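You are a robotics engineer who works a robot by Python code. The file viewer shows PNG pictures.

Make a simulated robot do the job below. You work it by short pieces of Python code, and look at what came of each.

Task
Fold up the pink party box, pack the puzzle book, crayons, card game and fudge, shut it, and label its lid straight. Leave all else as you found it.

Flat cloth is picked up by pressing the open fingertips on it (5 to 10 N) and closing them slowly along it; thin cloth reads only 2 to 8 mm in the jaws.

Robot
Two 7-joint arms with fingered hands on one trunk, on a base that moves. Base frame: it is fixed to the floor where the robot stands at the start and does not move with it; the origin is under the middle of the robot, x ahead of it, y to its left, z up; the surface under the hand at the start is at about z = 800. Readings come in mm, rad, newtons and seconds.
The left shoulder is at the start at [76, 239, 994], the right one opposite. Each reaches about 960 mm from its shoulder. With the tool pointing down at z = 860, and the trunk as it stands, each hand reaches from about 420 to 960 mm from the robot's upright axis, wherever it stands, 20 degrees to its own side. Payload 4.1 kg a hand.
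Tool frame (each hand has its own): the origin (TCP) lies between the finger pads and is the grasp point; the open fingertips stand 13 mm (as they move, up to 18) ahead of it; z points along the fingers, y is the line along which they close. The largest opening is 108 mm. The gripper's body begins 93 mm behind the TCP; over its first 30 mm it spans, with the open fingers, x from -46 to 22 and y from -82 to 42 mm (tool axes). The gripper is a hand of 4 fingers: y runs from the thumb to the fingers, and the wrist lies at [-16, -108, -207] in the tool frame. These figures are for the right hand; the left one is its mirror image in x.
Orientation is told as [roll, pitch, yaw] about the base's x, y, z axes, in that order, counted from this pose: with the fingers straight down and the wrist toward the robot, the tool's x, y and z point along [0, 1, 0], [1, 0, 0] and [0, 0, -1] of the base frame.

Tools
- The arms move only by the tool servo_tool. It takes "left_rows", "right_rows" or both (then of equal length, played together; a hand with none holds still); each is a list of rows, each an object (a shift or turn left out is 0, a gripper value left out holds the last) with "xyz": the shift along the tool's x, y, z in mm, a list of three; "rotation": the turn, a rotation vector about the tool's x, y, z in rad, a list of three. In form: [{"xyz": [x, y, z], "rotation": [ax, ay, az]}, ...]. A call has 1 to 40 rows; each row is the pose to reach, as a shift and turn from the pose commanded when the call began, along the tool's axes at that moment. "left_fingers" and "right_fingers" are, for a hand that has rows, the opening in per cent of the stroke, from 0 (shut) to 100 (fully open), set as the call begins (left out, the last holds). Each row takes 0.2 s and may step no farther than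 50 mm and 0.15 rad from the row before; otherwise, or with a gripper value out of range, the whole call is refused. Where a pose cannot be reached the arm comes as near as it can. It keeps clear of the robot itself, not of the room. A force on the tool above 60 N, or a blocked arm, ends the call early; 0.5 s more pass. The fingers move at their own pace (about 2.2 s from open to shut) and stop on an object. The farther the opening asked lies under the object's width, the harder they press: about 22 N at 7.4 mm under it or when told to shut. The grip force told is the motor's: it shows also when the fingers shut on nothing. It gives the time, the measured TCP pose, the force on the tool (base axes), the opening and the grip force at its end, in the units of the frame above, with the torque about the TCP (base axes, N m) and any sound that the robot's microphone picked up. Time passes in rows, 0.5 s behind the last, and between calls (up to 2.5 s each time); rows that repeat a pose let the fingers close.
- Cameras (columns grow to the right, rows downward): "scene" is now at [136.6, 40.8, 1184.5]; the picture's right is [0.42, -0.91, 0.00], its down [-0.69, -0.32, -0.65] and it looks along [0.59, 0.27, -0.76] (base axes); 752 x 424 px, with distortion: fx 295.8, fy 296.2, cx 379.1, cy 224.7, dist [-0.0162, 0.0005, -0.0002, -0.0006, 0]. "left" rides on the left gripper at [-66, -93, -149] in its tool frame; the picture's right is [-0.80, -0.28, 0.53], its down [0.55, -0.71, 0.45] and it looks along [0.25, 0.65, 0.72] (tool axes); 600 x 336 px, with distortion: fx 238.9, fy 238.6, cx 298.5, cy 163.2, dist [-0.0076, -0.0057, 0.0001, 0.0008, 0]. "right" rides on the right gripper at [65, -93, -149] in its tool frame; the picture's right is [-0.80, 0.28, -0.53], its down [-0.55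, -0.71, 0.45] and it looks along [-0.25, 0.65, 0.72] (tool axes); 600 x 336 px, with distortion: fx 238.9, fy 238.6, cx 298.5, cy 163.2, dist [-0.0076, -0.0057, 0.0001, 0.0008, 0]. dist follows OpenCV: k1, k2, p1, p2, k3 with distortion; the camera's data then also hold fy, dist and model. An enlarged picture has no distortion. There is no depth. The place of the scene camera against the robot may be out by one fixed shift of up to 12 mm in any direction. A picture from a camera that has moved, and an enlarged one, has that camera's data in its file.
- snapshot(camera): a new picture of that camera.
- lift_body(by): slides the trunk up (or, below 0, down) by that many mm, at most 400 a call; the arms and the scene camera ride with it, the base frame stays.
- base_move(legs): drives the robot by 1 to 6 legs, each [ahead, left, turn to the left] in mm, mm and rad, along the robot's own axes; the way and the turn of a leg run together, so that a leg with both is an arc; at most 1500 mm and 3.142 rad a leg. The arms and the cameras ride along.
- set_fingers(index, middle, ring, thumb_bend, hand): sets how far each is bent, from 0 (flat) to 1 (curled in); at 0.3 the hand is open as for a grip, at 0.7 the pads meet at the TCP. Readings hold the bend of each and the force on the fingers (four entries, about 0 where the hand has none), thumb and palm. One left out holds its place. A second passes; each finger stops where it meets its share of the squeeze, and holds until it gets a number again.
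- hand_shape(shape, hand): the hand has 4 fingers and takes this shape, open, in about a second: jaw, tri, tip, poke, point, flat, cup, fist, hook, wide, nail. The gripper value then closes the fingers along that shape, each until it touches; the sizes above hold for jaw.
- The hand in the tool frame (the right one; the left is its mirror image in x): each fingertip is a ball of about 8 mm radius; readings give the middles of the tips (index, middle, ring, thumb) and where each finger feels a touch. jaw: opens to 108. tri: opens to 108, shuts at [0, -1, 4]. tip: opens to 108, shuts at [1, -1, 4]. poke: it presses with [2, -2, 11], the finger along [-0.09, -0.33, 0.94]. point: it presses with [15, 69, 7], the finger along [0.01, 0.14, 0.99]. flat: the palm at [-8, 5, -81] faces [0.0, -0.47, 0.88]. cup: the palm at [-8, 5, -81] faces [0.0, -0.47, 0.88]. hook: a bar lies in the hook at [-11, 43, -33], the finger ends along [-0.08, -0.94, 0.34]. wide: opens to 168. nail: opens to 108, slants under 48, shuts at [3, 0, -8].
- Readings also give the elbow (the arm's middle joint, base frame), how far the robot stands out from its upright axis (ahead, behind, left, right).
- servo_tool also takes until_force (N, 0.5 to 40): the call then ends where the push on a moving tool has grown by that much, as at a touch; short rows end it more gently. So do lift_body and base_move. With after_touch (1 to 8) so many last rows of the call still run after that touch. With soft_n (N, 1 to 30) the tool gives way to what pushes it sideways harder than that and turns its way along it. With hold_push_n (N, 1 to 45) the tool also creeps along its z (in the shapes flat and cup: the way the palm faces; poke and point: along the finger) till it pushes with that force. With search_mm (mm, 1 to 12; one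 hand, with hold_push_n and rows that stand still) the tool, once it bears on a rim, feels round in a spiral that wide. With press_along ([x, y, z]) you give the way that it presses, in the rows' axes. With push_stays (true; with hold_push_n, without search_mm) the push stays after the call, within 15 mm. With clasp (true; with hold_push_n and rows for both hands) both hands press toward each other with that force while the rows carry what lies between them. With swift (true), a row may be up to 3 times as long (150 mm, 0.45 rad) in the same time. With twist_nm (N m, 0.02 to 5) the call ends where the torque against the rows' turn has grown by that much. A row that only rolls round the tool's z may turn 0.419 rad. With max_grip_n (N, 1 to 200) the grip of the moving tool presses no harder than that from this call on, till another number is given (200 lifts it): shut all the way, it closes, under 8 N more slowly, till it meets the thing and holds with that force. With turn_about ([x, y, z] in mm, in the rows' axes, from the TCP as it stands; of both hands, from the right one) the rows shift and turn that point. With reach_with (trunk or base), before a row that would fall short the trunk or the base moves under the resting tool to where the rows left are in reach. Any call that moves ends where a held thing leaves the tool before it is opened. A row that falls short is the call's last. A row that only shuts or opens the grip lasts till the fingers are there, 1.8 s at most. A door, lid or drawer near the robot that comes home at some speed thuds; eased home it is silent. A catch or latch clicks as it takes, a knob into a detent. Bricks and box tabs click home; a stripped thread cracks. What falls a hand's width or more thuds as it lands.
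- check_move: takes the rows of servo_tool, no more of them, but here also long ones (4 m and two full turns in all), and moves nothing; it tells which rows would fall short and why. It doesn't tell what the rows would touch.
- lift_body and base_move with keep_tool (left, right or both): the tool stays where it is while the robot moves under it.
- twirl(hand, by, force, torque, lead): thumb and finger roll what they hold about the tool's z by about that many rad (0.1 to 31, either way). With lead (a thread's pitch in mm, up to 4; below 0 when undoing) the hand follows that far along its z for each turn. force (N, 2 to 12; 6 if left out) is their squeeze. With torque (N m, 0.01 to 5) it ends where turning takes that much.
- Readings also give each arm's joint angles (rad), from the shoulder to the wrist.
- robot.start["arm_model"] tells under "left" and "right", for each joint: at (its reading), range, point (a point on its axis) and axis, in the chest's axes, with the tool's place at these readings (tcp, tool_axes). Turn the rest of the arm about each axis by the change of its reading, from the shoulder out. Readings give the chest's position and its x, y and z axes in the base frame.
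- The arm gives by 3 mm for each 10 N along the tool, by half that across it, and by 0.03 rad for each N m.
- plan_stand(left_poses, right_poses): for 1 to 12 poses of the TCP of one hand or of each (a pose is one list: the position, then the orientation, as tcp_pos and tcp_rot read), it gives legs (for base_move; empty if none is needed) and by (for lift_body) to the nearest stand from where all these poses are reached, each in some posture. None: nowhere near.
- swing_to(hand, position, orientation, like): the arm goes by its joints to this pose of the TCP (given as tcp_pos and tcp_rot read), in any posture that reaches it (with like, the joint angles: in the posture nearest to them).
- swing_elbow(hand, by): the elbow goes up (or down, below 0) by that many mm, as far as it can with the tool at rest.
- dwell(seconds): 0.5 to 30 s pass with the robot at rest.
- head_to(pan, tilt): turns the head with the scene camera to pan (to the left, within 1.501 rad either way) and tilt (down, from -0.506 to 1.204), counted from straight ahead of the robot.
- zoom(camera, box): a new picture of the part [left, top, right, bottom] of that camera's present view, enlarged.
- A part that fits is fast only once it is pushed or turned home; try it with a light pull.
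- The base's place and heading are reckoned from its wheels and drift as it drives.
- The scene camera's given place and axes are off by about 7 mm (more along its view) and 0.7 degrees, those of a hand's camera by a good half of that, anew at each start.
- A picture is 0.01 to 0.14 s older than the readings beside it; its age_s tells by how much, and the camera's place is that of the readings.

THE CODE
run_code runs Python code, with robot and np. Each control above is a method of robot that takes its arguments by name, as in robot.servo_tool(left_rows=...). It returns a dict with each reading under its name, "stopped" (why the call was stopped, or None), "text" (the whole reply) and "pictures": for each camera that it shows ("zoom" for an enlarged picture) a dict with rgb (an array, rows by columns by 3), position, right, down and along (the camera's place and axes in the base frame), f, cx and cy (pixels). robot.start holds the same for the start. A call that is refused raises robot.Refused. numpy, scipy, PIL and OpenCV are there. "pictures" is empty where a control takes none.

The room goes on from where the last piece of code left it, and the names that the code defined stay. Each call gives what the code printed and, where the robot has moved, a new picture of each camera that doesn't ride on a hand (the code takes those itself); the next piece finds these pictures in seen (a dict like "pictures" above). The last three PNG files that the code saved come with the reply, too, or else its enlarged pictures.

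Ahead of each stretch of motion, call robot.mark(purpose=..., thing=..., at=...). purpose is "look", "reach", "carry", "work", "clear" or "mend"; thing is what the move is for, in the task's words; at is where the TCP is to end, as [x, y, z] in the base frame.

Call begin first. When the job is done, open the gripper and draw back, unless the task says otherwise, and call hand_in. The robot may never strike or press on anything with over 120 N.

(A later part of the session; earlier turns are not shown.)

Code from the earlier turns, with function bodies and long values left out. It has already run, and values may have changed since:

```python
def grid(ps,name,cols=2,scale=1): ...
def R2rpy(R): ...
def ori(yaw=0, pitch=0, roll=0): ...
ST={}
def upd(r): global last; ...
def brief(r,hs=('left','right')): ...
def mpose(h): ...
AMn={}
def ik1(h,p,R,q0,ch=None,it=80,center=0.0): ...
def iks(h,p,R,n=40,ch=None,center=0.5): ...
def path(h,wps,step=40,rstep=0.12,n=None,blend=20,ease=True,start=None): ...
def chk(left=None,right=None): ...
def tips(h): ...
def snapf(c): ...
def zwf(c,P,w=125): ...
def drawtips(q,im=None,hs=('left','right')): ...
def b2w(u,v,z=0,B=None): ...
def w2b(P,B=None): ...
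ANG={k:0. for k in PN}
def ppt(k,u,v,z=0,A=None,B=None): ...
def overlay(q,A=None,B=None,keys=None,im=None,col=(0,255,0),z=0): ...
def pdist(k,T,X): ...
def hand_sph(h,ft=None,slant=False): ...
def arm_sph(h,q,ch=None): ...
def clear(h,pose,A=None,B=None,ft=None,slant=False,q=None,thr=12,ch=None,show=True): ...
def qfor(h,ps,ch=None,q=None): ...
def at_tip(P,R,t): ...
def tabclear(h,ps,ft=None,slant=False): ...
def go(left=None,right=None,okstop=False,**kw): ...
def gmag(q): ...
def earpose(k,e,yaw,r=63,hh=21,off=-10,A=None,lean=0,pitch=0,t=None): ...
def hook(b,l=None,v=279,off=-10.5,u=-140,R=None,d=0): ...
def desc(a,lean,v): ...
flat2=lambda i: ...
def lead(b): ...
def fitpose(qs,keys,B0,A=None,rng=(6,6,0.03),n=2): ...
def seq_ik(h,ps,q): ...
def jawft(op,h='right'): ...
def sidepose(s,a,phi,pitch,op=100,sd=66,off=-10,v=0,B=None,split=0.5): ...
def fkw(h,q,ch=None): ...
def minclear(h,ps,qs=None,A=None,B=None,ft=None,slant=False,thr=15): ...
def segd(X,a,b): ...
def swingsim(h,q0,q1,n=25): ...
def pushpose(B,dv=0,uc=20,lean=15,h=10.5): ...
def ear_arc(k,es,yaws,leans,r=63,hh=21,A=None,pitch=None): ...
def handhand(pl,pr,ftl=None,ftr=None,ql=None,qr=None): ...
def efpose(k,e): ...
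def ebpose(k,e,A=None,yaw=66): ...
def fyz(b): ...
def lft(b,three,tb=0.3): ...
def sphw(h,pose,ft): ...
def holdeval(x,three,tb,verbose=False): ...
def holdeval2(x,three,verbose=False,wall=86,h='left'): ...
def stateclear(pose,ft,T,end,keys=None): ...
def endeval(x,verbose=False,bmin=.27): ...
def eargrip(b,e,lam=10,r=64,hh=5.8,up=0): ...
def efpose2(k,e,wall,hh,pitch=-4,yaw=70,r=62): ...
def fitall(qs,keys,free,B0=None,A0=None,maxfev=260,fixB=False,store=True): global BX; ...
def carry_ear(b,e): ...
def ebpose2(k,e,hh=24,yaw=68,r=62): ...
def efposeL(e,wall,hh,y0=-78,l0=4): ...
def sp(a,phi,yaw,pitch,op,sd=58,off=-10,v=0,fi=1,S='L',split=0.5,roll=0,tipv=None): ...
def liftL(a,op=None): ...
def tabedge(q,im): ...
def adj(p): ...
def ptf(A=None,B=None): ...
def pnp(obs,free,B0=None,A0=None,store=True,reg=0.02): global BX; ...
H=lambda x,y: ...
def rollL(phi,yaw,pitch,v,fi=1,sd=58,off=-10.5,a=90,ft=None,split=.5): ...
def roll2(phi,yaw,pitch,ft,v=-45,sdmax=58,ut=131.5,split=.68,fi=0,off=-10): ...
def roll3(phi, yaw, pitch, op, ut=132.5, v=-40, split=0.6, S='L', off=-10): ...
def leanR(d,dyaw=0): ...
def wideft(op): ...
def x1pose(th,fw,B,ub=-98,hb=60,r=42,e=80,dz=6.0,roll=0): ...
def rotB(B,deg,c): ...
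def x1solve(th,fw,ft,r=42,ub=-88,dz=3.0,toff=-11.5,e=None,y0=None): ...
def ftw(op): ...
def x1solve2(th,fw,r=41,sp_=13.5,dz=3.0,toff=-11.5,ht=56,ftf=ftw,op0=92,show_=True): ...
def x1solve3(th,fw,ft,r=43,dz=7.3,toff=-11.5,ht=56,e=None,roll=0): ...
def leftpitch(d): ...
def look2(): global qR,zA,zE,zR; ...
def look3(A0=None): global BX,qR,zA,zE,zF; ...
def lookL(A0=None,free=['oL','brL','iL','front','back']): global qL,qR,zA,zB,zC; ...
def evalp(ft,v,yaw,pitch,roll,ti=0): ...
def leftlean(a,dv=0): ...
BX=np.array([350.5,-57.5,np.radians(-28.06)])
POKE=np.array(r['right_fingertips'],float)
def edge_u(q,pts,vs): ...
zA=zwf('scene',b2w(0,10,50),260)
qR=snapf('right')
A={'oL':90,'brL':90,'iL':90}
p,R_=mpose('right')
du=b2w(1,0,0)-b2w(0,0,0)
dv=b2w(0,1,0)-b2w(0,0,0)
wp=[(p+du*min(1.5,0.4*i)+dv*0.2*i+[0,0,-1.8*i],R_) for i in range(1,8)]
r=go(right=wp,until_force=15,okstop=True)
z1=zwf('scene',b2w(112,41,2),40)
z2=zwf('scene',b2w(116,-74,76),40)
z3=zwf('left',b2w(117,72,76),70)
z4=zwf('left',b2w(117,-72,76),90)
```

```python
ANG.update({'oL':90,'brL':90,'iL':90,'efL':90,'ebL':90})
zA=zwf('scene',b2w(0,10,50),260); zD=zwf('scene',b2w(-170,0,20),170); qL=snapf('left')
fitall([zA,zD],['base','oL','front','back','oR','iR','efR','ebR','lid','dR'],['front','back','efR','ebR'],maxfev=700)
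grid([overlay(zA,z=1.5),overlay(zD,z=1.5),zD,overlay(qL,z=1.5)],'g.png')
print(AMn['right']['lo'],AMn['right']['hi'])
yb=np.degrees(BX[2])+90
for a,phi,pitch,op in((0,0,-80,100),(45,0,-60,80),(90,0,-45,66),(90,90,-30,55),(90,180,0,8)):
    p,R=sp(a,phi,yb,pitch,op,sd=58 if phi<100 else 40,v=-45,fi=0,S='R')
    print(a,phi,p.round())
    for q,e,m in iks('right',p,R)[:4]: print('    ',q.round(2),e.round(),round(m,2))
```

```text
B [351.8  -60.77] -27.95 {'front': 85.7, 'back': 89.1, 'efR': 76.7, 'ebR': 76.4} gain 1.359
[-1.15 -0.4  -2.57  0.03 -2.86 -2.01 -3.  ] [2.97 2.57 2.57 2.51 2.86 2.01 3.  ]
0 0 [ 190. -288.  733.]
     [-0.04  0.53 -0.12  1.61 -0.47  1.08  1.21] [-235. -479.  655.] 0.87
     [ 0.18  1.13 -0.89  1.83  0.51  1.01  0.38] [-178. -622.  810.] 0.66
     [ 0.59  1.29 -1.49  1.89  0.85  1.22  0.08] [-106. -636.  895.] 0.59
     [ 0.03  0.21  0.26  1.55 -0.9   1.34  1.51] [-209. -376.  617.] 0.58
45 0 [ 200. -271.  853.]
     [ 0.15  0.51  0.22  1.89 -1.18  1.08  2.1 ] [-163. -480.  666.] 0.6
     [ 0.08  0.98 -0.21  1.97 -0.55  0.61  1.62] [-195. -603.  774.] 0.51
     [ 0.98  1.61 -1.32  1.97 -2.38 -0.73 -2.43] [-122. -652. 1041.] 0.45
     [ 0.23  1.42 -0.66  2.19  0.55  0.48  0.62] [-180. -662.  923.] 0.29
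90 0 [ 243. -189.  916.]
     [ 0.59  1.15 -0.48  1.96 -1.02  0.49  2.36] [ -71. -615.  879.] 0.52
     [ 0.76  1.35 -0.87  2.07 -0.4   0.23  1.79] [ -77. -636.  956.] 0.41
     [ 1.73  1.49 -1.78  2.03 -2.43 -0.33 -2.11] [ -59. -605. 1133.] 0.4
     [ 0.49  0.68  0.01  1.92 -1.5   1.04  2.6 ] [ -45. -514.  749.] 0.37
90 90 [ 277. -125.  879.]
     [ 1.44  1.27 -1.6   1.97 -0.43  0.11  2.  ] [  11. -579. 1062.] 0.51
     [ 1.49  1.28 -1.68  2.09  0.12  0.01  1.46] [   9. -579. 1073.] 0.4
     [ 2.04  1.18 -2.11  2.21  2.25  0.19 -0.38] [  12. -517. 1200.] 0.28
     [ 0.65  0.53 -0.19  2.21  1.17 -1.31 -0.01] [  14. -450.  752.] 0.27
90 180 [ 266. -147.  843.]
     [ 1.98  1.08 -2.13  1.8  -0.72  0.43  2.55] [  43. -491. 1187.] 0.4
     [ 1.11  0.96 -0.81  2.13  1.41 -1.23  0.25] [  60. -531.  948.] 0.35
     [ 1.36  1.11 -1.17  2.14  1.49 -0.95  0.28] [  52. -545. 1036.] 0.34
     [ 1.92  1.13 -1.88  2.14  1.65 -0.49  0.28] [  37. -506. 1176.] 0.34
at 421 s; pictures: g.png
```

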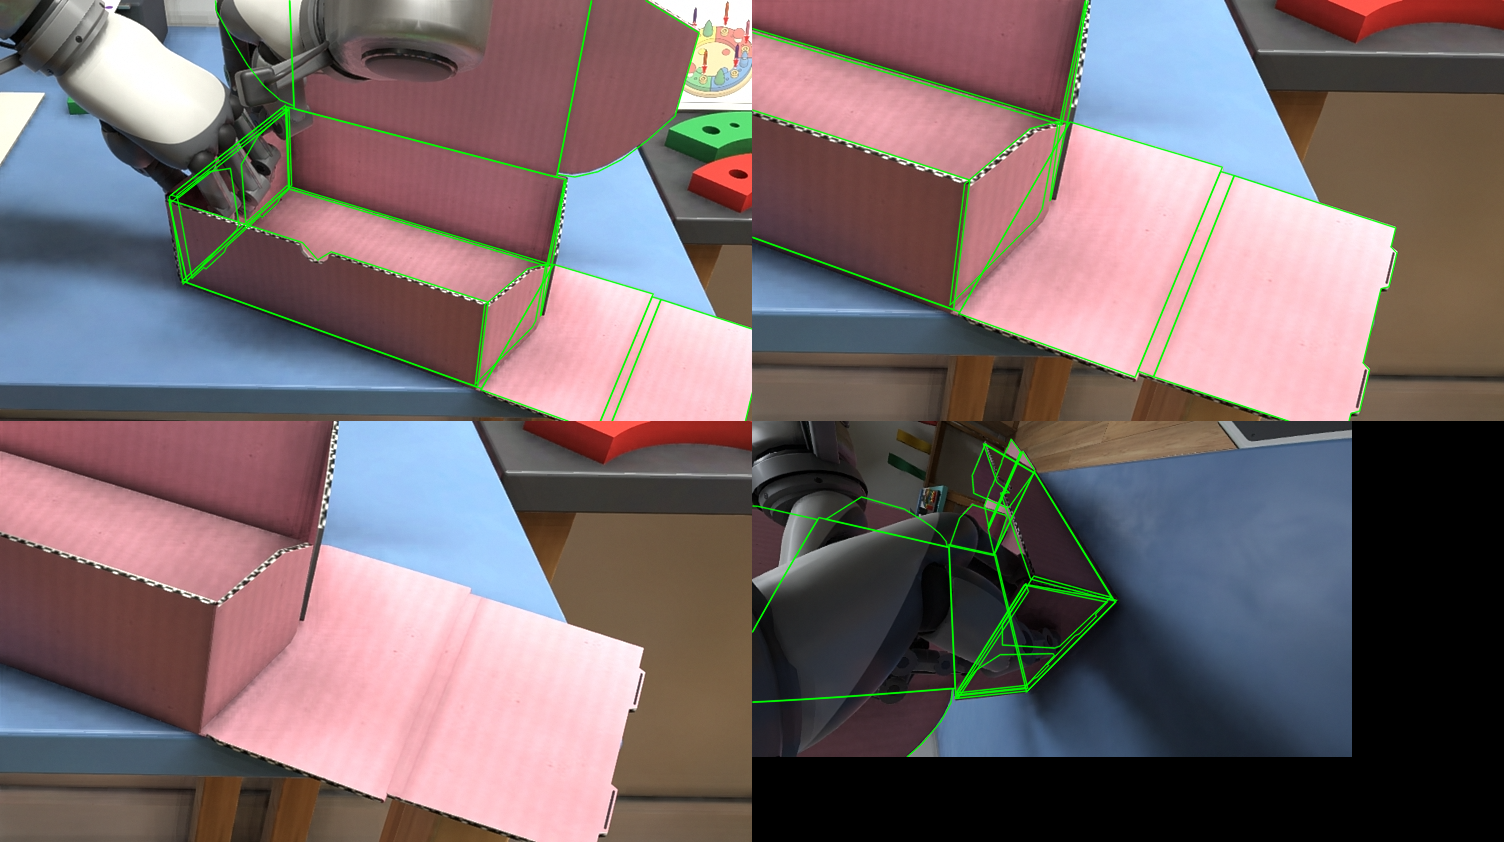

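```python
YR=np.degrees(BX[2])+90
def AR(a,phi):
    c1=min(phi*0.35,45.); return {'oR':a,'brR':c1,'iR':phi-c1}
def rp(a,phi,pitch,op,sd,v,lean=0,off=-10,yaw=None):
    A=AR(a,phi); P=ppt('iR',-(204.3+sd),v,off,A=A); ft=jawft(op)
    return at_tip(P,ori(YR if yaw is None else yaw,pitch,lean),ft[0]),A,ft
LIFT=[(0,0,-84,100,58,-58,0,-13),(8,0,-82,100,58,-58,0,-11),(20,0,-78,100,54,-57,0,-11),(35,0,-73,95,50,-55,0,-11),(50,0,-67,85,47,-54,0,-11),(65,0,-60,75,46,-53,0,-11),(80,0,-52,64,46,-52,0,-11),(90,8,-47,58,46,-52,0,-11),
      (90,30,-46,56,46,-52,0,-10.5),(90,50,-44,56,46,-52,0,-10),(90,70,-41,56,46,-52,0,-10),(90,90,-35,54,46,-52,0,-10),(90,105,-28,50,46,-52,0,-10),(90,120,-20,46,47,-52,0,-10),(90,135,-11,39,49,-52,-3,-10),(90,150,-4,29,49,-52,-7,-10),(90,163,0,18,47,-51,-11,-10)]
LP=[rp(*x) for x in LIFT]
q=np.array([-0.04,0.53,-0.12,1.61,-0.47,1.08,1.21])
for x,(P_,A,ft) in zip(LIFT,LP):
    q,e,pts,mg=ik1('right',*P_,q,center=0.3)
    print(x[:4],P_[0].round(),'thumb',w2b(P_[0]+P_[1]@ft[3]).round(),q.round(2),round(e,3),round(mg,2),'tab',round(tabclear('right',[P_],ft),1),[c for c in clear('right',P_,A=A,ft=ft,q=q,thr=7,show=False) if not(c[1]=='iR' and c[2].endswith('_tip') and c[2]!='thumb_tip')][:4])
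print([w2b(LP[-1][0][0]+LP[-1][0][1]@f).round() for f in LP[-1][2]])
```

```text
(0, 0, -84, 100) [ 181. -279.  729.] thumb [-277.  -42. -136.] [-0.05  0.53 -0.19  1.62 -0.37  1.08  1.1 ] 0.0 0.86 tab 10.3 [(4.4, 'iR', 'middle'), (4.6, 'iR', 'ring'), (5.2, 'iR', 'index')]
(8, 0, -82, 100) [ 180. -281.  751.] thumb [-281.  -42. -113.] [-0.06  0.61 -0.21  1.71 -0.32  1.    1.11] 0.0 0.77 tab 13.8 [(4.5, 'iR', 'middle'), (4.7, 'iR', 'ring'), (4.9, 'iR', 'index')]
(20, 0, -78, 100) [ 183. -277.  780.] thumb [-281.  -41.  -84.] [-0.05  0.7  -0.23  1.81 -0.32  0.87  1.16] 0.0 0.67 tab 34.0 []
(35, 0, -73, 95) [ 191. -267.  815.] thumb [-272.  -39.  -45.] [-0.01  0.8  -0.25  1.91 -0.33  0.72  1.25] 0.0 0.57 tab 31.6 [(6.9, 'iR', 'index')]
(50, 0, -67, 85) [ 201. -249.  848.] thumb [-256.  -39.   -6.] [ 0.08  0.93 -0.3   2.   -0.36  0.56  1.36] 0.0 0.49 tab 21.8 [(5.2, 'iR', 'index'), (6.7, 'iR', 'ring')]
(65, 0, -60, 75) [ 213. -228.  876.] thumb [-235.  -39.   29.] [ 0.22  1.08 -0.41  2.06 -0.37  0.41  1.49] 0.0 0.43 tab 29.7 [(5.2, 'iR', 'index')]
(80, 0, -52, 64) [ 228. -202.  897.] thumb [-207.  -39.   59.] [ 0.47  1.25 -0.63  2.09 -0.34  0.26  1.6 ] 0.0 0.39 tab 53.9 [(5.2, 'iR', 'index')]
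(90, 8, -47, 58) [ 242. -177.  907.] thumb [-179.  -39.   73.] [ 0.73  1.32 -0.88  2.11 -0.29  0.17  1.64] 0.0 0.38 tab 67.9 []
(90, 30, -46, 56) [ 251. -159.  906.] thumb [-159.  -40.   74.] [ 0.84  1.3  -0.99  2.1  -0.24  0.12  1.61] 0.0 0.38 tab 68.2 []
(90, 50, -44, 56) [ 258. -146.  899.] thumb [-145.  -40.   68.] [ 0.94  1.29 -1.1   2.1  -0.2   0.08  1.59] 0.0 0.39 tab 62.1 []
(90, 70, -41, 56) [ 263. -137.  889.] thumb [-136.  -40.   58.] [ 1.04  1.29 -1.23  2.09 -0.16  0.05  1.57] 0.0 0.39 tab 52.7 [(-1.1, 'efR', 'thumb_tip'), (5.7, 'oR', 'thumb_tip')]
(90, 90, -35, 54) [ 265. -132.  877.] thumb [-132.  -40.   50.] [ 1.26  1.3  -1.46  2.09 -0.1   0.03  1.58] 0.0 0.39 tab 44.7 [(-4.7, 'efR', 'thumb_tip'), (1.8, 'oR', 'thumb_tip')]
(90, 105, -28, 50) [ 266. -131.  869.] thumb [-132.  -40.   47.] [ 1.52  1.29 -1.74  2.09 -0.03  0.02  1.6 ] 0.0 0.4 tab 41.8 [(-5.2, 'efR', 'thumb_tip'), (1.1, 'oR', 'thumb_tip')]
(90, 120, -20, 46) [ 266. -131.  862.] thumb [-132.  -40.   45.] [ 1.79  1.23 -2.03  2.06  0.02  0.05  1.66] 0.0 0.42 tab 39.2 [(-4.5, 'efR', 'thumb_tip'), (1.7, 'oR', 'thumb_tip'), (6.9, 'efR', 'thumb')]
(90, 135, -11, 39) [ 265. -132.  855.] thumb [-131.  -41.   44.] [ 2.05  1.12 -2.3   2.06  0.07  0.04  1.71] 0.0 0.23 tab 38.1 [(-5.2, 'efR', 'thumb_tip'), (0.9, 'oR', 'thumb_tip'), (2.4, 'efR', 'thumb')]
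(90, 150, -4, 29) [ 263. -134.  850.] thumb [-130.  -42.   42.] [ 2.21  1.   -2.46  2.1   0.27 -0.02  1.59] 0.0 0.07 tab 36.6 [(-6.1, 'efR', 'thumb_tip'), (-1.4, 'efR', 'thumb'), (-0.3, 'oR', 'thumb_tip'), (4.2, 'oR', 'thumb')]
(90, 163, 0, 18) [ 262. -138.  847.] thumb [-129.  -42.   41.] [ 2.06  1.08 -2.12  2.24  1.07 -0.41  0.76] 0.0 0.25 tab 32.9 [(-7.8, 'efR', 'thumb_tip'), (-4.6, 'efR', 'thumb'), (-2.1, 'oR', 'thumb_tip'), (0.4, 'oR', 'thumb')]
[array([-93., -51.,  38.]), array([-92., -32.,  42.]), array([-92., -15.,  49.]), array([-129.,  -42.,   41.])]
at 421 s; pictures: none, as the robot has not moved
```

```python
U=lambda: (b2w(1,0,0)-b2w(0,0,0)); V=lambda: (b2w(0,1,0)-b2w(0,0,0))
pr=mpose('right')
w0=(pr[0]+[0,0,22]-U()*8,pr[1]); w1=(np.array([300,-110,985.]),ori(12,-28))
APP=(LP[0][0][0]-U()*48+[0,0,-8],LP[0][0][1])
for w2,w3 in (((np.array([190,-290,930.]),ori(5,-62)),(np.array([135,-355,800.]),ori(40,-84))),((np.array([190,-290,930.]),ori(30,-55)),(np.array([135,-355,800.]),ori(55,-80)))):
    seq=[w0,w1,w2,w3,APP]+[x[0] for x in LP]
    t=chk(right=seq)
    P=path('right',seq[:5],step=30,rstep=.1); o=qfor('right',P); print([k[0].round(2) for k in o[::6]+o[-1:]],max(k[1] for k in o))
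# left pin
ftp=jawft(62,'left')
def pin2(u,v,yaw,lean,ft):
    best=None
    for pt in np.arange(-10,10,.1):
        R=ori(yaw,pt,lean); e=abs((R@(ft[0]-ft[3]))[2])
        if best is None or e<best[0]: best=(e,R,pt)
    return at_tip(b2w(u,v,8),best[1],ft[0]),best[2]
PINL,pt=pin2(4,-20,-112,11,ftp); print(pt,PINL[0].round(),[w2b(PINL[0]+PINL[1]@f).round(1) for f in ftp])
pl=mpose('left'); l1=(pl[0]+[0,0,58]-V()*10,ori(-116,0,20)); l2=(PINL[0]+[0,0,88],PINL[1]); l3=(PINL[0]+[0,0,8],PINL[1])
PLp=path('left',[l1,l2,l3],step=25,blend=15); o=qfor('left',PLp); print(len(PLp),o[-1][0].round(2),min(k[3] for k in o),max(k[1] for k in o))
minclear('left',PLp,qs=[k[0] for k in o],ft=ftp,thr=20)
for x,(P_,A,ft) in list(zip(LIFT,LP))[8:]:
    print(x[:2],handhand(PINL,P_,ftp,ft,o[-1][0]),[c for c in clear('left',PINL,A=A,ft=ftp,thr=25,show=False) if c[1]=='iR'][:1])
```

```text
right hand would fall short: row 3, 4, 5, 6, 7, 8, 9, 10, 11, 12 (row 3: joint 4 at its end (1 is at the shoulder); short by 115.0 mm and 0.332 rad; another posture of the arm reaches the last pose; with reach_with the robot looks for a place from which the rows are in reach)
right fingertips at the last pose, as now bent (base frame): [[262.0, -135.0, 843.0], [260.0, -141.0, 899.0], [271.0, -152.0, 912.0], [247.0, -134.0, 890.0]]
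[array([ 1.98,  0.67, -1.82,  1.43, -1.93,  0.45, -2.06]), array([ 2.1 ,  0.92, -1.75,  1.89, -2.21,  0.83, -1.62]), array([ 2.07,  1.22, -1.76,  2.48, -2.68,  1.3 , -1.21]), array([-0.15,  0.6 ,  0.31,  2.48, -2.45,  0.47, -2.97]), array([-0.32,  1.13, -0.09,  1.99, -2.56, -0.79, -2.64]), array([ 0.07,  1.09, -0.48,  1.61, -2.83, -1.17, -2.31]), array([ 0.07,  1.09, -0.48,  1.61, -2.83, -1.17, -2.31])] 0.3515947049777491
every row is in reach
right fingertips at the last pose, as now bent (base frame): [[262.0, -135.0, 843.0], [260.0, -141.0, 899.0], [271.0, -152.0, 912.0], [247.0, -134.0, 890.0]]
[array([ 1.98,  0.67, -1.82,  1.43, -1.93,  0.45, -2.06]), array([ 2.1 ,  0.93, -1.75,  1.9 , -2.21,  0.85, -1.61]), array([ 2.  ,  1.43, -1.74,  2.47, -2.75,  0.92, -1.34]), array([-0.26,  1.3 ,  0.22,  2.32, -2.83, -0.1 , -2.06]), array([-0.13,  1.16, -0.21,  1.81, -2.83, -1.  , -2.25]), array([ 0.07,  1.09, -0.48,  1.61, -2.83, -1.17, -2.31])] 0.08194448162243756
-2.8000000000000256 [359. -13. 815.] [array([  4., -20.,   8.]), array([ 5.5, -1.4, 11.7]), array([ 7.6, 15.4, 19. ]), array([ 87. , -16.2,   8. ])]
10 [ 1.15  0.56 -0.6   1.5   1.67 -1.53 -0.98] 0.3686081448779617 9.988684222095523e-06
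   left [(6.7, 'brL', 'thumb', 9), (6.7, 'iL', 'thumb', 9), (7.5, 'base', 'thumb_tip', 9), (7.7, 'base', 'index_tip', 9), (10.4, 'efL', 'thumb', 9), (10.5, 'table', 'thumb_tip', 9), (10.7, 'brL', 'thumb_tip', 4), (10.7, 'iL', 'thumb_tip', 4), (10.7, 'table', 'index_tip', 9), (11.4, 'base', 'middle_tip', 9)]
(90, 30) (104.9, 'middle', 'middle_tip') []
(90, 50) (88.1, 'index', 'middle_tip') []
(90, 70) (72.9, 'index', 'middle_tip') []
(90, 90) (61.3, 'index', 'middle_tip') []
(90, 105) (55.9, 'index', 'middle_tip') []
(90, 120) (52.8, 'index', 'middle_tip') []
(90, 135) (53.7, 'index', 'ring') []
(90, 150) (56.4, 'index', 'ring') []
(90, 163) (63.8, 'index', 'ring') []
at 421 s; pictures: scene
```

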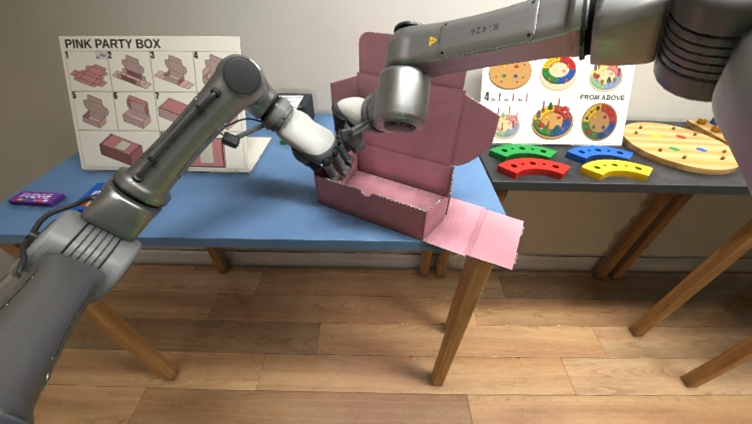

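```python
PINL,pt=pin2(-8,-20,-112,11,ftp)
print([ [c for c in clear('left',PINL,A=A,ft=ftp,thr=40,show=False) if c[1]=='iR'][:1] for (P_,A,ft) in LP[9:15]])
F100=jawft(100)
for w1 in ((np.array([290,-120,985.]),ori(12,-28)),(np.array([250,-190,985.]),ori(10,-30))):
  q0=qfor('right',path('right',[w0,w1],n=10))[-1][0]
  for back,dz in((50,0),(75,40),(90,90)):
    PRE=(LP[0][0][0]-U()*back+[0,0,-8+dz],LP[0][0][1])
    q1=ik1('right',*PRE,[-0.05,0.6,-0.25,1.62,-0.37,1.08,1.1],center=.3)[0]
    d,s,P,Q=swingsim('right',q0,q1,30)
    print(w1[0],back,dz,'dev',round(d),'sink',round(s),'tab',round(tabclear('right',P,F100),1),q1.round(2)); minclear('right',P,qs=Q,ft=F100,thr=60)
    print('    ',np.array([p[0] for p in P[::4]]).round().tolist())
```

```text
[[], [(37.1, 'iR', 'middle')], [(23.7, 'iR', 'index')], [(19.3, 'iR', 'index')], [(24.1, 'iR', 'index')], [(35.4, 'iR', 'index')]]
[ 290. -120.  985.] 50 0 dev 199 sink 0 tab -22.0 [-0.11  0.65 -0.22  1.61 -0.23  1.15  1.02]
   right [(-45.0, 'iR', 'fore', 20), (-45.0, 'iR', 'wr', 20), (-44.8, 'table', 'fore', 20), (-44.8, 'table', 'wr', 20), (-28.0, 'iR', 'wrist', 23), (-22.0, 'table', 'cam', 19), (-20.5, 'iR', 'palm', 23), (-16.8, 'iR', 'cam', 19), (-14.9, 'brR', 'thumb', 22), (-14.5, 'oR', 'thumb', 22)]
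     [[290.0, -120.0, 985.0], [247.0, -73.0, 896.0], [203.0, -35.0, 848.0], [176.0, -16.0, 829.0], [171.0, -27.0, 821.0], [180.0, -74.0, 808.0], [187.0, -160.0, 779.0], [169.0, -286.0, 734.0]]
[ 290. -120.  985.] 75 40 dev 201 sink 0 tab -8.8 [-0.15  0.7  -0.14  1.71 -0.21  1.12  1.09]
   right [(-25.2, 'iR', 'fore', 20), (-25.2, 'iR', 'wr', 20), (-22.5, 'table', 'fore', 20), (-22.5, 'table', 'wr', 20), (-15.3, 'iR', 'thumb', 24), (-13.9, 'iR', 'cam', 19), (-10.5, 'front', 'ring', 7), (-10.3, 'front', 'middle', 7), (-10.2, 'front', 'index', 8), (-9.0, 'front', 'index_tip', 7)]
     [[290.0, -120.0, 985.0], [242.0, -71.0, 898.0], [196.0, -34.0, 855.0], [168.0, -18.0, 842.0], [164.0, -35.0, 839.0], [173.0, -88.0, 830.0], [178.0, -179.0, 807.0], [158.0, -308.0, 771.0]]
[ 290. -120.  985.] 90 90 dev 202 sink 0 tab 8.2 [-0.17  0.74 -0.06  1.81 -0.2   1.05  1.18]
   right [(-10.9, 'iR', 'thumb', 25), (-9.5, 'iR', 'cam', 20), (-8.1, 'front', 'ring_tip', 6), (-7.4, 'front', 'middle_tip', 6), (-7.1, 'front', 'index', 7), (-6.6, 'front', 'middle', 7), (-6.2, 'iR', 'thumb_tip', 25), (-6.1, 'efR', 'thumb_tip', 20), (-6.1, 'front', 'thumb_tip', 20), (-5.9, 'front', 'ring', 6)]
     [[290.0, -120.0, 985.0], [237.0, -68.0, 901.0], [187.0, -29.0, 865.0], [159.0, -17.0, 860.0], [157.0, -38.0, 864.0], [166.0, -96.0, 860.0], [171.0, -192.0, 844.0], [150.0, -321.0, 818.0]]
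[ 250. -190.  985.] 50 0 dev 203 sink 0 tab -9.8 [-0.11  0.65 -0.22  1.61 -0.23  1.15  1.02]
   right [(-25.3, 'iR', 'fore', 20), (-25.3, 'iR', 'wr', 20), (-23.1, 'table', 'fore', 20), (-23.1, 'table', 'wr', 20), (-15.8, 'iR', 'palm', 23), (-15.1, 'iR', 'wrist', 23), (-14.2, 'iR', 'cam', 19), (-13.1, 'iR', 'thumb', 23), (-11.2, 'oR', 'thumb', 22), (-10.4, 'efR', 'index', 7)]
     [[250.0, -190.0, 985.0], [221.0, -141.0, 903.0], [185.0, -95.0, 853.0], [160.0, -63.0, 830.0], [154.0, -58.0, 822.0], [164.0, -90.0, 811.0], [178.0, -165.0, 785.0], [168.0, -286.0, 736.0]]
[ 250. -190.  985.] 75 40 dev 207 sink 0 tab 2.8 [-0.15  0.7  -0.14  1.71 -0.21  1.12  1.09]
   right [(-20.1, 'iR', 'cam', 20), (-15.1, 'iR', 'thumb', 24), (-10.0, 'efR', 'index', 7), (-9.9, 'brR', 'thumb', 23), (-9.8, 'oR', 'thumb_tip', 23), (-9.6, 'efR', 'middle_tip', 6), (-8.6, 'oR', 'thumb', 23), (-8.4, 'brR', 'thumb_tip', 23), (-7.6, 'front', 'index', 8), (-5.6, 'front', 'index_tip', 8)]
     [[250.0, -190.0, 985.0], [216.0, -140.0, 904.0], [177.0, -93.0, 858.0], [151.0, -64.0, 841.0], [145.0, -64.0, 838.0], [155.0, -101.0, 832.0], [167.0, -182.0, 813.0], [156.0, -307.0, 773.0]]
[ 250. -190.  985.] 90 90 dev 210 sink 0 tab 21.0 [-0.17  0.74 -0.06  1.81 -0.2   1.05  1.18]
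   right [(-9.6, 'front', 'index_tip', 7), (-9.5, 'efR', 'middle_tip', 6), (-9.2, 'efR', 'index', 7), (-9.0, 'iR', 'thumb_tip', 25), (-7.8, 'iR', 'thumb', 25), (-7.6, 'front', 'index', 7), (-5.2, 'efR', 'index_tip', 7), (-4.8, 'front', 'middle_tip', 7), (-1.1, 'efR', 'middle', 6), (1.7, 'efR', 'ring_tip', 5)]
     [[250.0, -190.0, 985.0], [210.0, -136.0, 907.0], [168.0, -88.0, 867.0], [141.0, -61.0, 857.0], [136.0, -65.0, 861.0], [147.0, -108.0, 862.0], [159.0, -193.0, 849.0], [148.0, -320.0, 820.0]]
at 421 s; pictures: none, as the robot has not moved
```

```python
def fam(h,P_,cond,n=60,ch=None):
    s=[o for o in iks(h,*P_,n=n,ch=ch,center=0.3) if cond(o[0])]
    return s
unw=lambda q:q[4]+q[6]<-2.5
for i in (0,2,4,6,8,11,13,15,16):
    s=fam('right',LP[i][0],unw); print(LIFT[i][:3]); [print('    ',q.round(2),e.round(),round(m,2)) for q,e,m in s[:3]]
```

```text
(0, 0, -84)
     [ 0.53  1.22 -1.19  1.58 -2.4  -1.28 -2.69] [-101. -626.  870.] 0.29
     [ 0.21  1.09 -0.65  1.63 -2.73 -1.1  -2.43] [-164. -618.  807.] 0.1
(20, 0, -78)
     [ 0.62  1.37 -1.21  1.75 -2.35 -1.12 -2.67] [-109. -645.  930.] 0.3
     [ 0.23  1.24 -0.61  1.8  -2.68 -0.92 -2.39] [-168. -642.  859.] 0.15
(50, 0, -67)
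     [ 0.86  1.52 -1.26  1.94 -2.29 -0.8  -2.58] [-107. -650. 1005.] 0.4
     [ 0.54  1.46 -0.81  1.97 -2.5  -0.67 -2.39] [-133. -657.  960.] 0.33
(80, 0, -52)
     [ 1.2   1.53 -1.27  2.07 -2.51 -0.35 -2.16] [ -84. -636. 1059.] 0.32
     [-1.05  2.49  0.64  1.86 -1.85 -0.86 -2.6 ] [ -51. -546. 1180.] 0.04
(90, 30, -46)
     [ 1.66  1.41 -1.73  2.   -2.28 -0.31 -2.29] [ -32. -595. 1119.] 0.48
     [-1.07  2.54  0.83  1.83 -1.92 -0.62 -2.47] [ -37. -531. 1182.] 0.0
(90, 90, -35)
     [ 1.99  1.2  -2.15  1.91 -2.05 -0.33 -2.39] [  13. -525. 1187.] 0.39
     [ 2.23 -0.19  2.5   1.93 -0.85 -1.96 -2.19] [  57.  -67. 1158.] 0.02
(90, 120, -20)
     [ 2.22  1.01 -2.33  1.9  -2.37 -0.23 -1.88] [  22. -453. 1251.] 0.21
     [ 2.27 -0.3   2.44  1.87 -0.99 -1.79 -2.07] [  33.  -32. 1148.] 0.07
     [ 2.17  1.07 -2.19  1.98 -2.79 -0.12 -1.49] [  20. -474. 1237.] 0.04
(90, 150, -4)
     [ 2.44  0.71 -2.54  1.9  -2.46 -0.19 -1.63] [  14. -334. 1311.] 0.0
(90, 163, 0)
     [ 2.48  0.65 -2.54  1.94 -2.63 -0.11 -1.45] [   8. -309. 1321.] 0.0
at 421 s; pictures: none, as the robot has not moved
```

```python
import time; t0=time.time()
T=ptf()
def mc(h,P,Q,ft):
    m=1e9; hs=hand_sph(h,ft); HA=np.array([s[0] for s in hs]); Hr=np.array([s[1] for s in hs])
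    for (p,R),q in zip(P,Q):
        a=arm_sph(h,q); X=np.vstack([p+HA@R.T,[s[0] for s in a]]); r=np.r_[Hr,[s[1] for s in a]]
        for k in('front','back','lid','tuck','dR','dL','oR','iR','efR','ebR','oL'): m=min(m,(pdist(k,T,X)-r).min())
        dx=np.maximum(0,231.5+0.0155*X[:,1]-X[:,0]); dy=np.maximum(0,-313-X[:,1]); dz=np.maximum(0,np.maximum(X[:,2]-800.5,772-X[:,2])); m=min(m,(np.sqrt(dx**2+dy**2+dz**2)-r).min())
    return m
res=[]
for w1 in ((np.array([260,-170,1000.]),ori(10,-25)),(np.array([230,-240,1000.]),ori(0,-25))):
    q0=qfor('right',path('right',[w0,w1],n=10))[-1][0]
    for pos,pt in(([170,-340,940],-35),([150,-370,900],-50),([140,-380,850],-65),([200,-300,970],-20)):
        PRE=(np.array(pos,float),ori(YR,pt))
        for q1,e,mg in iks('right',*PRE,n=30,center=.2):
            if not(0<q1[4]+q1[6]<3) or mg<.25: continue
            d,s,P,Q=swingsim('right',q0,q1,14); X=np.array([p[0] for p in P]); L=np.linalg.norm(np.diff(X,axis=0),axis=1).sum()
            res.append((round(mc('right',P,Q,F100)),round(d),round(s),round(L),w1[0].tolist(),pos,pt,q1.round(2),q0.round(2),w1,PRE))
res.sort(key=lambda x:x[3]-2*min(x[0],50))
for x in res[:12]: print(x[:9])
print(time.time()-t0)
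```

```text
(42, 41, 18, 136, [230.0, -240.0, 1000.0], [200, -300, 970], -20, array([ 1.86,  1.74, -1.89,  2.  , -0.44,  0.64,  2.06]), array([ 2.3 ,  1.38, -1.82,  2.29, -2.07,  1.13, -1.58]))
(42, 42, 19, 178, [230.0, -240.0, 1000.0], [200, -300, 970], -20, array([ 0.99,  1.65, -0.82,  1.93, -0.74,  0.8 ,  2.36]), array([ 2.3 ,  1.38, -1.82,  2.29, -2.07,  1.13, -1.58]))
(36, 27, 16, 183, [260.0, -170.0, 1000.0], [200, -300, 970], -20, array([ 1.86,  1.74, -1.89,  2.  , -0.44,  0.64,  2.06]), array([ 2.25,  1.23, -1.79,  2.17, -2.08,  0.98, -1.62]))
(36, 38, 18, 221, [260.0, -170.0, 1000.0], [200, -300, 970], -20, array([ 0.99,  1.65, -0.82,  1.93, -0.74,  0.8 ,  2.36]), array([ 2.25,  1.23, -1.79,  2.17, -2.08,  0.98, -1.62]))
(42, 94, 7, 235, [230.0, -240.0, 1000.0], [170, -340, 940], -35, array([ 1.72,  1.93, -2.03,  2.17,  0.12,  0.57,  1.32]), array([ 2.3 ,  1.38, -1.82,  2.29, -2.07,  1.13, -1.58]))
(42, 104, 10, 254, [230.0, -240.0, 1000.0], [170, -340, 940], -35, array([ 1.32,  1.93, -1.62,  2.18,  0.15,  0.57,  1.31]), array([ 2.3 ,  1.38, -1.82,  2.29, -2.07,  1.13, -1.58]))
(36, 71, 5, 254, [260.0, -170.0, 1000.0], [170, -340, 940], -35, array([ 1.72,  1.93, -2.03,  2.17,  0.12,  0.57,  1.32]), array([ 2.25,  1.23, -1.79,  2.17, -2.08,  0.98, -1.62]))
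(42, 90, 20, 266, [230.0, -240.0, 1000.0], [170, -340, 940], -35, array([ 0.06,  1.6 , -0.08,  2.  , -0.46,  0.69,  1.93]), array([ 2.3 ,  1.38, -1.82,  2.29, -2.07,  1.13, -1.58]))
(42, 66, 22, 270, [230.0, -240.0, 1000.0], [200, -300, 970], -20, array([-0.44,  2.26,  0.25,  2.02,  0.2 ,  0.57,  1.55]), array([ 2.3 ,  1.38, -1.82,  2.29, -2.07,  1.13, -1.58]))
(42, 110, 13, 273, [230.0, -240.0, 1000.0], [170, -340, 940], -35, array([-0.42,  1.92,  0.16,  2.11,  0.2 ,  0.58,  1.32]), array([ 2.3 ,  1.38, -1.82,  2.29, -2.07,  1.13, -1.58]))
(36, 82, 6, 271, [260.0, -170.0, 1000.0], [170, -340, 940], -35, array([ 1.32,  1.93, -1.62,  2.18,  0.15,  0.57,  1.31]), array([ 2.25,  1.23, -1.79,  2.17, -2.08,  0.98, -1.62]))
(23, 91, 2, 300, [260.0, -170.0, 1000.0], [170, -340, 940], -35, array([-0.42,  1.92,  0.16,  2.11,  0.2 ,  0.58,  1.32]), array([ 2.25,  1.23, -1.79,  2.17, -2.08,  0.98, -1.62]))
3.127635955810547
at 421 s; pictures: none, as the robot has not moved
```

```python
w1=(np.array([260,-170,1000.]),ori(10,-25))
pr=mpose('right'); w0=(pr[0]+[0,0,24]-U()*10,pr[1])
PR=path('right',[w0,w1],n=12,blend=15)
pl=mpose('left'); l1=(pl[0]+[0,0,60]-V()*10,ori(-116,0,20)); l2=(PINL[0]+[0,0,88]+U()*10,PINL[1]); l3=(PINL[0]+[0,0,8],PINL[1])
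PLp=[pl]*3+path('left',[l1,l2,l3],step=25,blend=18)
n=len(PLp); PR=PR+[PR[-1]]*(n-len(PR)); oL_=qfor('left',PLp); oR_=qfor('right',PR)
print([handhand(a,b,ftp,POKE,x[0],y[0])[0] for a,b,x,y in zip(PLp,PR,oL_,oR_)])
minclear('left',PLp[3:],qs=[k[0] for k in oL_[3:]],ft=ftp,thr=15); minclear('right',PR,qs=[k[0] for k in oR_],ft=POKE,thr=15)
t=chk(left=PLp,right=PR)
if 'every row' in t:
    robot.mark(purpose="reach",thing="pink party box floor (hold it down)",at=PINL[0].round().tolist())
    r=go(left=PLp,right=PR,lf=62,max_grip_n=200)
    print(ST['left_fingertips'],[w2b(t).round(1) for t in tips('left')])
```

```text
[15.2, 26.2, 27.9, 27.5, 38.6, 55.8, 59.3, 64.5, 71.2, 91.3, 113.2, 136.9, 141.5]
   left [(7.5, 'base', 'thumb_tip', 9), (7.7, 'base', 'index_tip', 9), (10.5, 'table', 'thumb_tip', 9), (10.7, 'table', 'index_tip', 9), (11.4, 'base', 'middle_tip', 9), (11.5, 'brL', 'thumb_tip', 4), (11.5, 'iL', 'thumb_tip', 4), (12.4, 'front', 'index', 0), (13.0, 'oL', 'thumb_tip', 4), (14.4, 'table', 'middle_tip', 9)]
   right []
every row is in reach
left fingertips at the last pose, as now bent (base frame): [[342.0, -29.0, 818.0], [359.0, -36.0, 823.0], [373.0, -49.0, 829.0], [358.0, -13.0, 820.0]]
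right fingertips at the last pose, as now bent (base frame): [[263.0, -166.0, 998.0], [236.0, -183.0, 1045.0], [232.0, -201.0, 1051.0], [237.0, -167.0, 1038.0]]
t=424.4 stopped=None
 left: p=[353.7 -21.8 822.5] rpy=[  11.    -2.6 -111.8] F=[-0.5, 0.4, -0.5] M=[-0.03, 0.0, -0.01] w=66.1 g=0.2 ff=[0.0, 0.0, 0.1, 0.1, 0.1, 0.0]
 right: p=[ 259.1 -170.7 1000.1] rpy=[ -0.2 -24.9  10. ] F=[0.5, -0.3, 0.1] M=[-0.02, 0.03, 0.0] w=0.0 g=0.1 ff=[0.0, 0.0, 0.1, 0.0, 0.0, 0.0]
[[-9.2, 41.9, 4.8], [10.0, 41.3, 3.9], [27.2, 41.8, 0.2], [3.7, -41.0, 2.7]] [array([ -7.5, -20.2,  14.5]), array([-4.7, -1.7, 19. ]), array([-3.1, 14.4, 25.9]), array([ 76.4, -16.8,  15.2])]
at 424 s; pictures: scene
```

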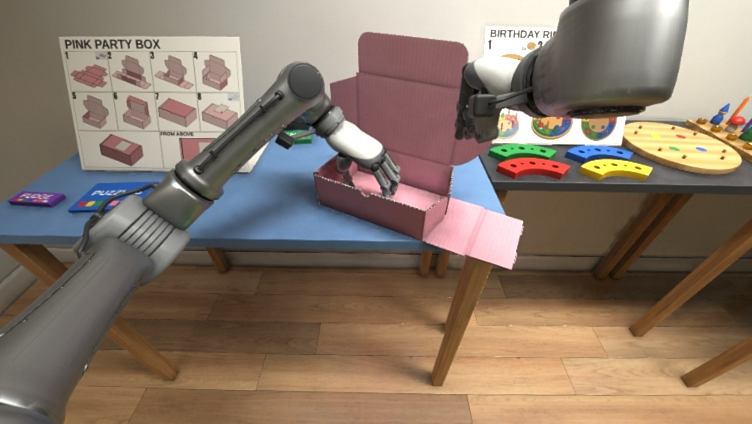

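```python
p,R_=mpose('left')
go(left=path('left',[(p+[0,0,-14],R_)],step=4,ease=False,blend=0),until_force=4,quiet=True)
p,R_=mpose('left'); robot.mark(purpose='work',thing='pink party box floor (hold it down)',at=p.round().tolist())
r=go(left=[(p,R_)]*4,hold_push_n=16,push_stays=True,press_along=[float(v) for v in R_.T@[0,0,-1.]])
print([w2b(t).round(1) for t in tips('left')])
zA=zwf('scene',b2w(0,10,50),260); zD=zwf('scene',b2w(-170,0,20),170)
fitall([zA,zD],['base','oL','front','back','oR','iR','efR','ebR','lid','dR','tuck'],['front','back','efR','ebR','lid'],maxfev=700)
grid([overlay(zA,z=1.5),overlay(zD,z=1.5)],'g.png')
YR=np.degrees(BX[2])+90; LP=[rp(*x) for x in LIFT]; APP=(LP[0][0][0]-U()*48+[0,0,-8],LP[0][0][1])
q0=np.array(ST['right_joint angles']); T=ptf(); ql=np.array(ST['left_joint angles'])
for pos,pt,seed in(([200,-300,970],-20,[0.99,1.65,-0.82,1.93,-0.74,0.8,2.36]),([185,-320,950],-30,[0.7,1.6,-0.6,2.0,-0.5,0.7,2.0]),([170,-340,940],-35,[0.06,1.6,-0.08,2.,-0.46,0.69,1.93])):
    PRE=(np.array(pos,float),ori(YR,pt)); q1,e,pts,mg=ik1('right',*PRE,seed)
    d,s,P,Q=swingsim('right',q0,q1,25); print(q0,q1.round(2),round(mg,2),round(d),round(s),round(mc('right',P,Q,F100)),min(handhand(mpose('left'),p_,None,F100,ql,q_) for p_,q_ in zip(P,Q)))
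    m1=(APP[0]-U()*22+[0,0,85],ori(YR,-70)); P=path('right',[m1,APP,LP[0][0]],start=PRE,step=35,blend=25); o=qfor('right',P,q=q1)
    print('   ',len(P),o[-1][0].round(2),round(min(k[3] for k in o),2),max(k[1] for k in o)); minclear('right',P,qs=[k[0] for k in o],ft=F100,thr=30)
```

```text
t=426.6 stopped=None
 left: p=[354.2 -22.8 815.4] rpy=[  11.3   -1.9 -111.8] F=[-1.5, -0.7, 15.9] M=[0.42, -0.15, 0.04] w=68.9 g=0.0 ff=[3.3, 0.0, 0.1, 0.0, 13.1, 0.1]
  >left_mean force: [-1.07, -0.2, 12.96]
  >left_touch: [[-13.3, 44.2, 12.8], -, -, [1.1, -46.2, 11.9]]
  >right_mean force: [0.33, -0.12, 0.21]
[array([ -6.8, -19.3,   7.3]), array([-5.3, -0.7, 11.4]), array([-3.8, 15.4, 18.4]), array([ 75.7, -15.5,   8.5])]
B [351.5  -60.73] -27.98 {'front': 85.7, 'back': 89.4, 'efR': 76.9, 'ebR': 76.4, 'lid': 1.3} gain 1.019
[ 2.26  1.23 -1.79  2.17 -2.07  0.99 -1.63] [ 0.99  1.64 -0.83  1.93 -0.75  0.8   2.37] 0.56 37 17 39 (125.5, 'palm', 'index_tip')
    14 [-0.03  0.73 -0.41  1.68 -0.06  1.01  0.85] 0.37 0.001914649078236291
   right [(1.8, 'iR', 'ring_tip', 13), (2.2, 'iR', 'middle_tip', 13), (3.2, 'iR', 'index_tip', 13), (4.4, 'iR', 'middle', 13), (4.6, 'iR', 'ring', 13), (5.2, 'iR', 'index', 13), (10.7, 'table', 'ring_tip', 13), (17.4, 'table', 'ring', 13), (24.9, 'table', 'middle_tip', 13)]
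[ 2.26  1.23 -1.79  2.17 -2.07  0.99 -1.63] [ 0.49  1.73 -0.53  2.02 -0.4   0.63  1.95] 0.46 59 16 31 (114.9, 'middle', 'index_tip')
    12 [-0.04  0.67 -0.34  1.66 -0.16  1.03  0.93] 0.4 0.0013707933766524299
   right [(1.8, 'iR', 'ring_tip', 11), (2.2, 'iR', 'middle_tip', 11), (3.2, 'iR', 'index_tip', 11), (4.4, 'iR', 'middle', 11), (4.6, 'iR', 'ring', 11), (5.2, 'iR', 'index', 11), (10.7, 'table', 'ring_tip', 11), (17.4, 'table', 'ring', 11), (24.9, 'table', 'middle_tip', 11)]
[ 2.26  1.23 -1.79  2.17 -2.07  0.99 -1.63] [ 0.08  1.6  -0.09  2.   -0.46  0.69  1.93] 0.48 72 18 17 (101.9, 'middle', 'index_tip')
    11 [-0.05  0.51 -0.17  1.61 -0.4   1.09  1.12] 0.47 0.00036672593297276755
   right [(1.8, 'iR', 'ring_tip', 10), (2.2, 'iR', 'middle_tip', 10), (3.2, 'iR', 'index_tip', 10), (4.4, 'iR', 'middle', 10), (4.6, 'iR', 'ring', 10), (5.2, 'iR', 'index', 10), (10.7, 'table', 'ring_tip', 10), (17.4, 'table', 'ring', 10), (24.9, 'table', 'middle_tip', 10)]
at 427 s; pictures: scene, g.png
```

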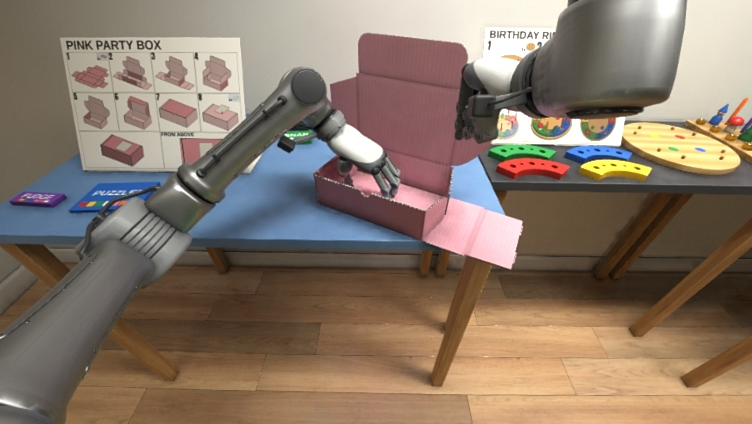

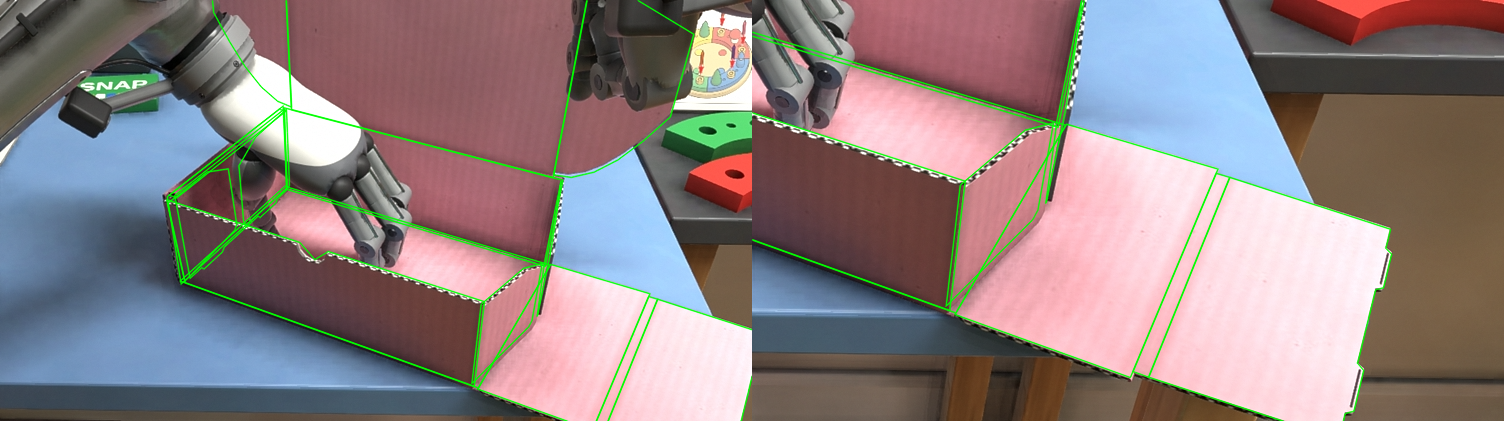

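```python
PRE=(np.array([185,-320,950.]),ori(YR,-30)); q1=ik1('right',*PRE,[0.7,1.6,-0.6,2.0,-0.5,0.7,2.0])[0]
robot.mark(purpose="reach",thing="pink party box right side flap",at=LP[0][0][0].round().tolist())
r=upd(robot.swing_to(hand='right',position=PRE[0].tolist(),orientation=[float(x) for x in R2rpy(PRE[1])],like=[float(x) for x in q1])); brief(r); print(ST['right_joint angles'])
r=upd(robot.hand_shape(shape='jaw',hand='right')); print(ST['right_fingertips'])
m1=(APP[0]-U()*22+[0,0,85],ori(YR,-70)); P=path('right',[m1,APP],step=35,blend=25); o=qfor('right',P)
c=minclear('right',P,qs=[k[0] for k in o],ft=F100,thr=30)
t=chk(right=P+[x[0] for x in LP])
if 'every row' in t and (not c or c[0][0]>10):
    r=go(right=P,rf=100); brief(r,['left']); print(ST['right_joint angles'],ST['right_fingertips'],[w2b(t).round(1) for t in tips('right')])
    zD=zwf('scene',b2w(-250,-30,0),150); qR=snapf('right')
    grid([drawtips(zD,overlay(zD,z=1.5),['right']),overlay(qR,z=-1.5)],'g.png')
```

```text
t=430.4 stopped=None
 left: p=[354.5 -21.9 816.6] rpy=[  11.3   -2.  -111.9] F=[0.0, 0.8, 15.6] M=[0.26, -0.08, -0.08] w=63.8 g=0.5 ff=[5.0, 0.0, 0.0, 0.0, 10.4, 0.1]
 right: p=[ 184.  -320.7  951. ] rpy=[  0.2 -30.1  61.9] F=[-0.1, -0.5, 0.3] M=[0.01, -0.01, 0.01] w=0.0 g=0.1 ff=[0.0, 0.0, 0.0, 0.0, 0.0, 0.0]
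  >left_touch: [[-12.3, 41.4, 11.8], -, -, [1.4, -46.1, 11.9]]
[0.476, 1.754, -0.524, 2.037, -0.351, 0.616, 1.909]
[[7.5, 58.1, 5.2], [-9.7, 54.1, 3.4], [-27.7, 54.9, 2.0], [-6.9, -58.0, 3.2]]
   right [(20.1, 'iR', 'middle_tip', 8), (20.6, 'iR', 'index_tip', 8), (24.8, 'iR', 'ring_tip', 8)]
every row is in reach
right fingertips at the last pose, as now bent (base frame): [[283.0, -81.0, 840.0], [299.0, -91.0, 844.0], [315.0, -99.0, 850.0], [241.0, -193.0, 845.0]]
t=434.5 stopped=None
 right: p=[ 158.2 -323.3  720.3] rpy=[  0.6 -84.1  61.7] F=[-0.1, 0.5, -0.6] M=[-0.01, 0.04, 0.0] w=103.6 g=0.0 ff=[0.0, 0.0, 0.0, 0.1, 0.1, 0.0]
  >left_touch: [[-12.6, 41.5, 13.3], -, -, [0.0, -45.6, 11.8]]
t=434.5 stopped=None
 left: p=[354.5 -21.8 816.5] rpy=[  11.3   -2.  -111.9] F=[0.4, 1.2, 15.8] M=[0.27, -0.11, -0.04] w=64.1 g=0.8 ff=[5.0, 0.0, 0.0, 0.1, 10.9, 0.0]
  >left_touch: [[-12.6, 41.5, 13.3], -, -, [0.0, -45.6, 11.8]]
[-0.105, 0.724, -0.298, 1.635, -0.12, 1.133, 0.934] [[8.8, 60.5, 4.3], [-9.2, 61.4, 3.6], [-26.9, 61.6, 0.0], [-6.5, -60.7, 1.8]] [array([-312.1,  -56.3,  -23.5]), array([-312.6,  -38.3,  -22.5]), array([-316.1,  -20.6,  -22. ]), array([-327. ,  -41.1, -143.8])]
at 435 s; pictures: scene, g.png
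```

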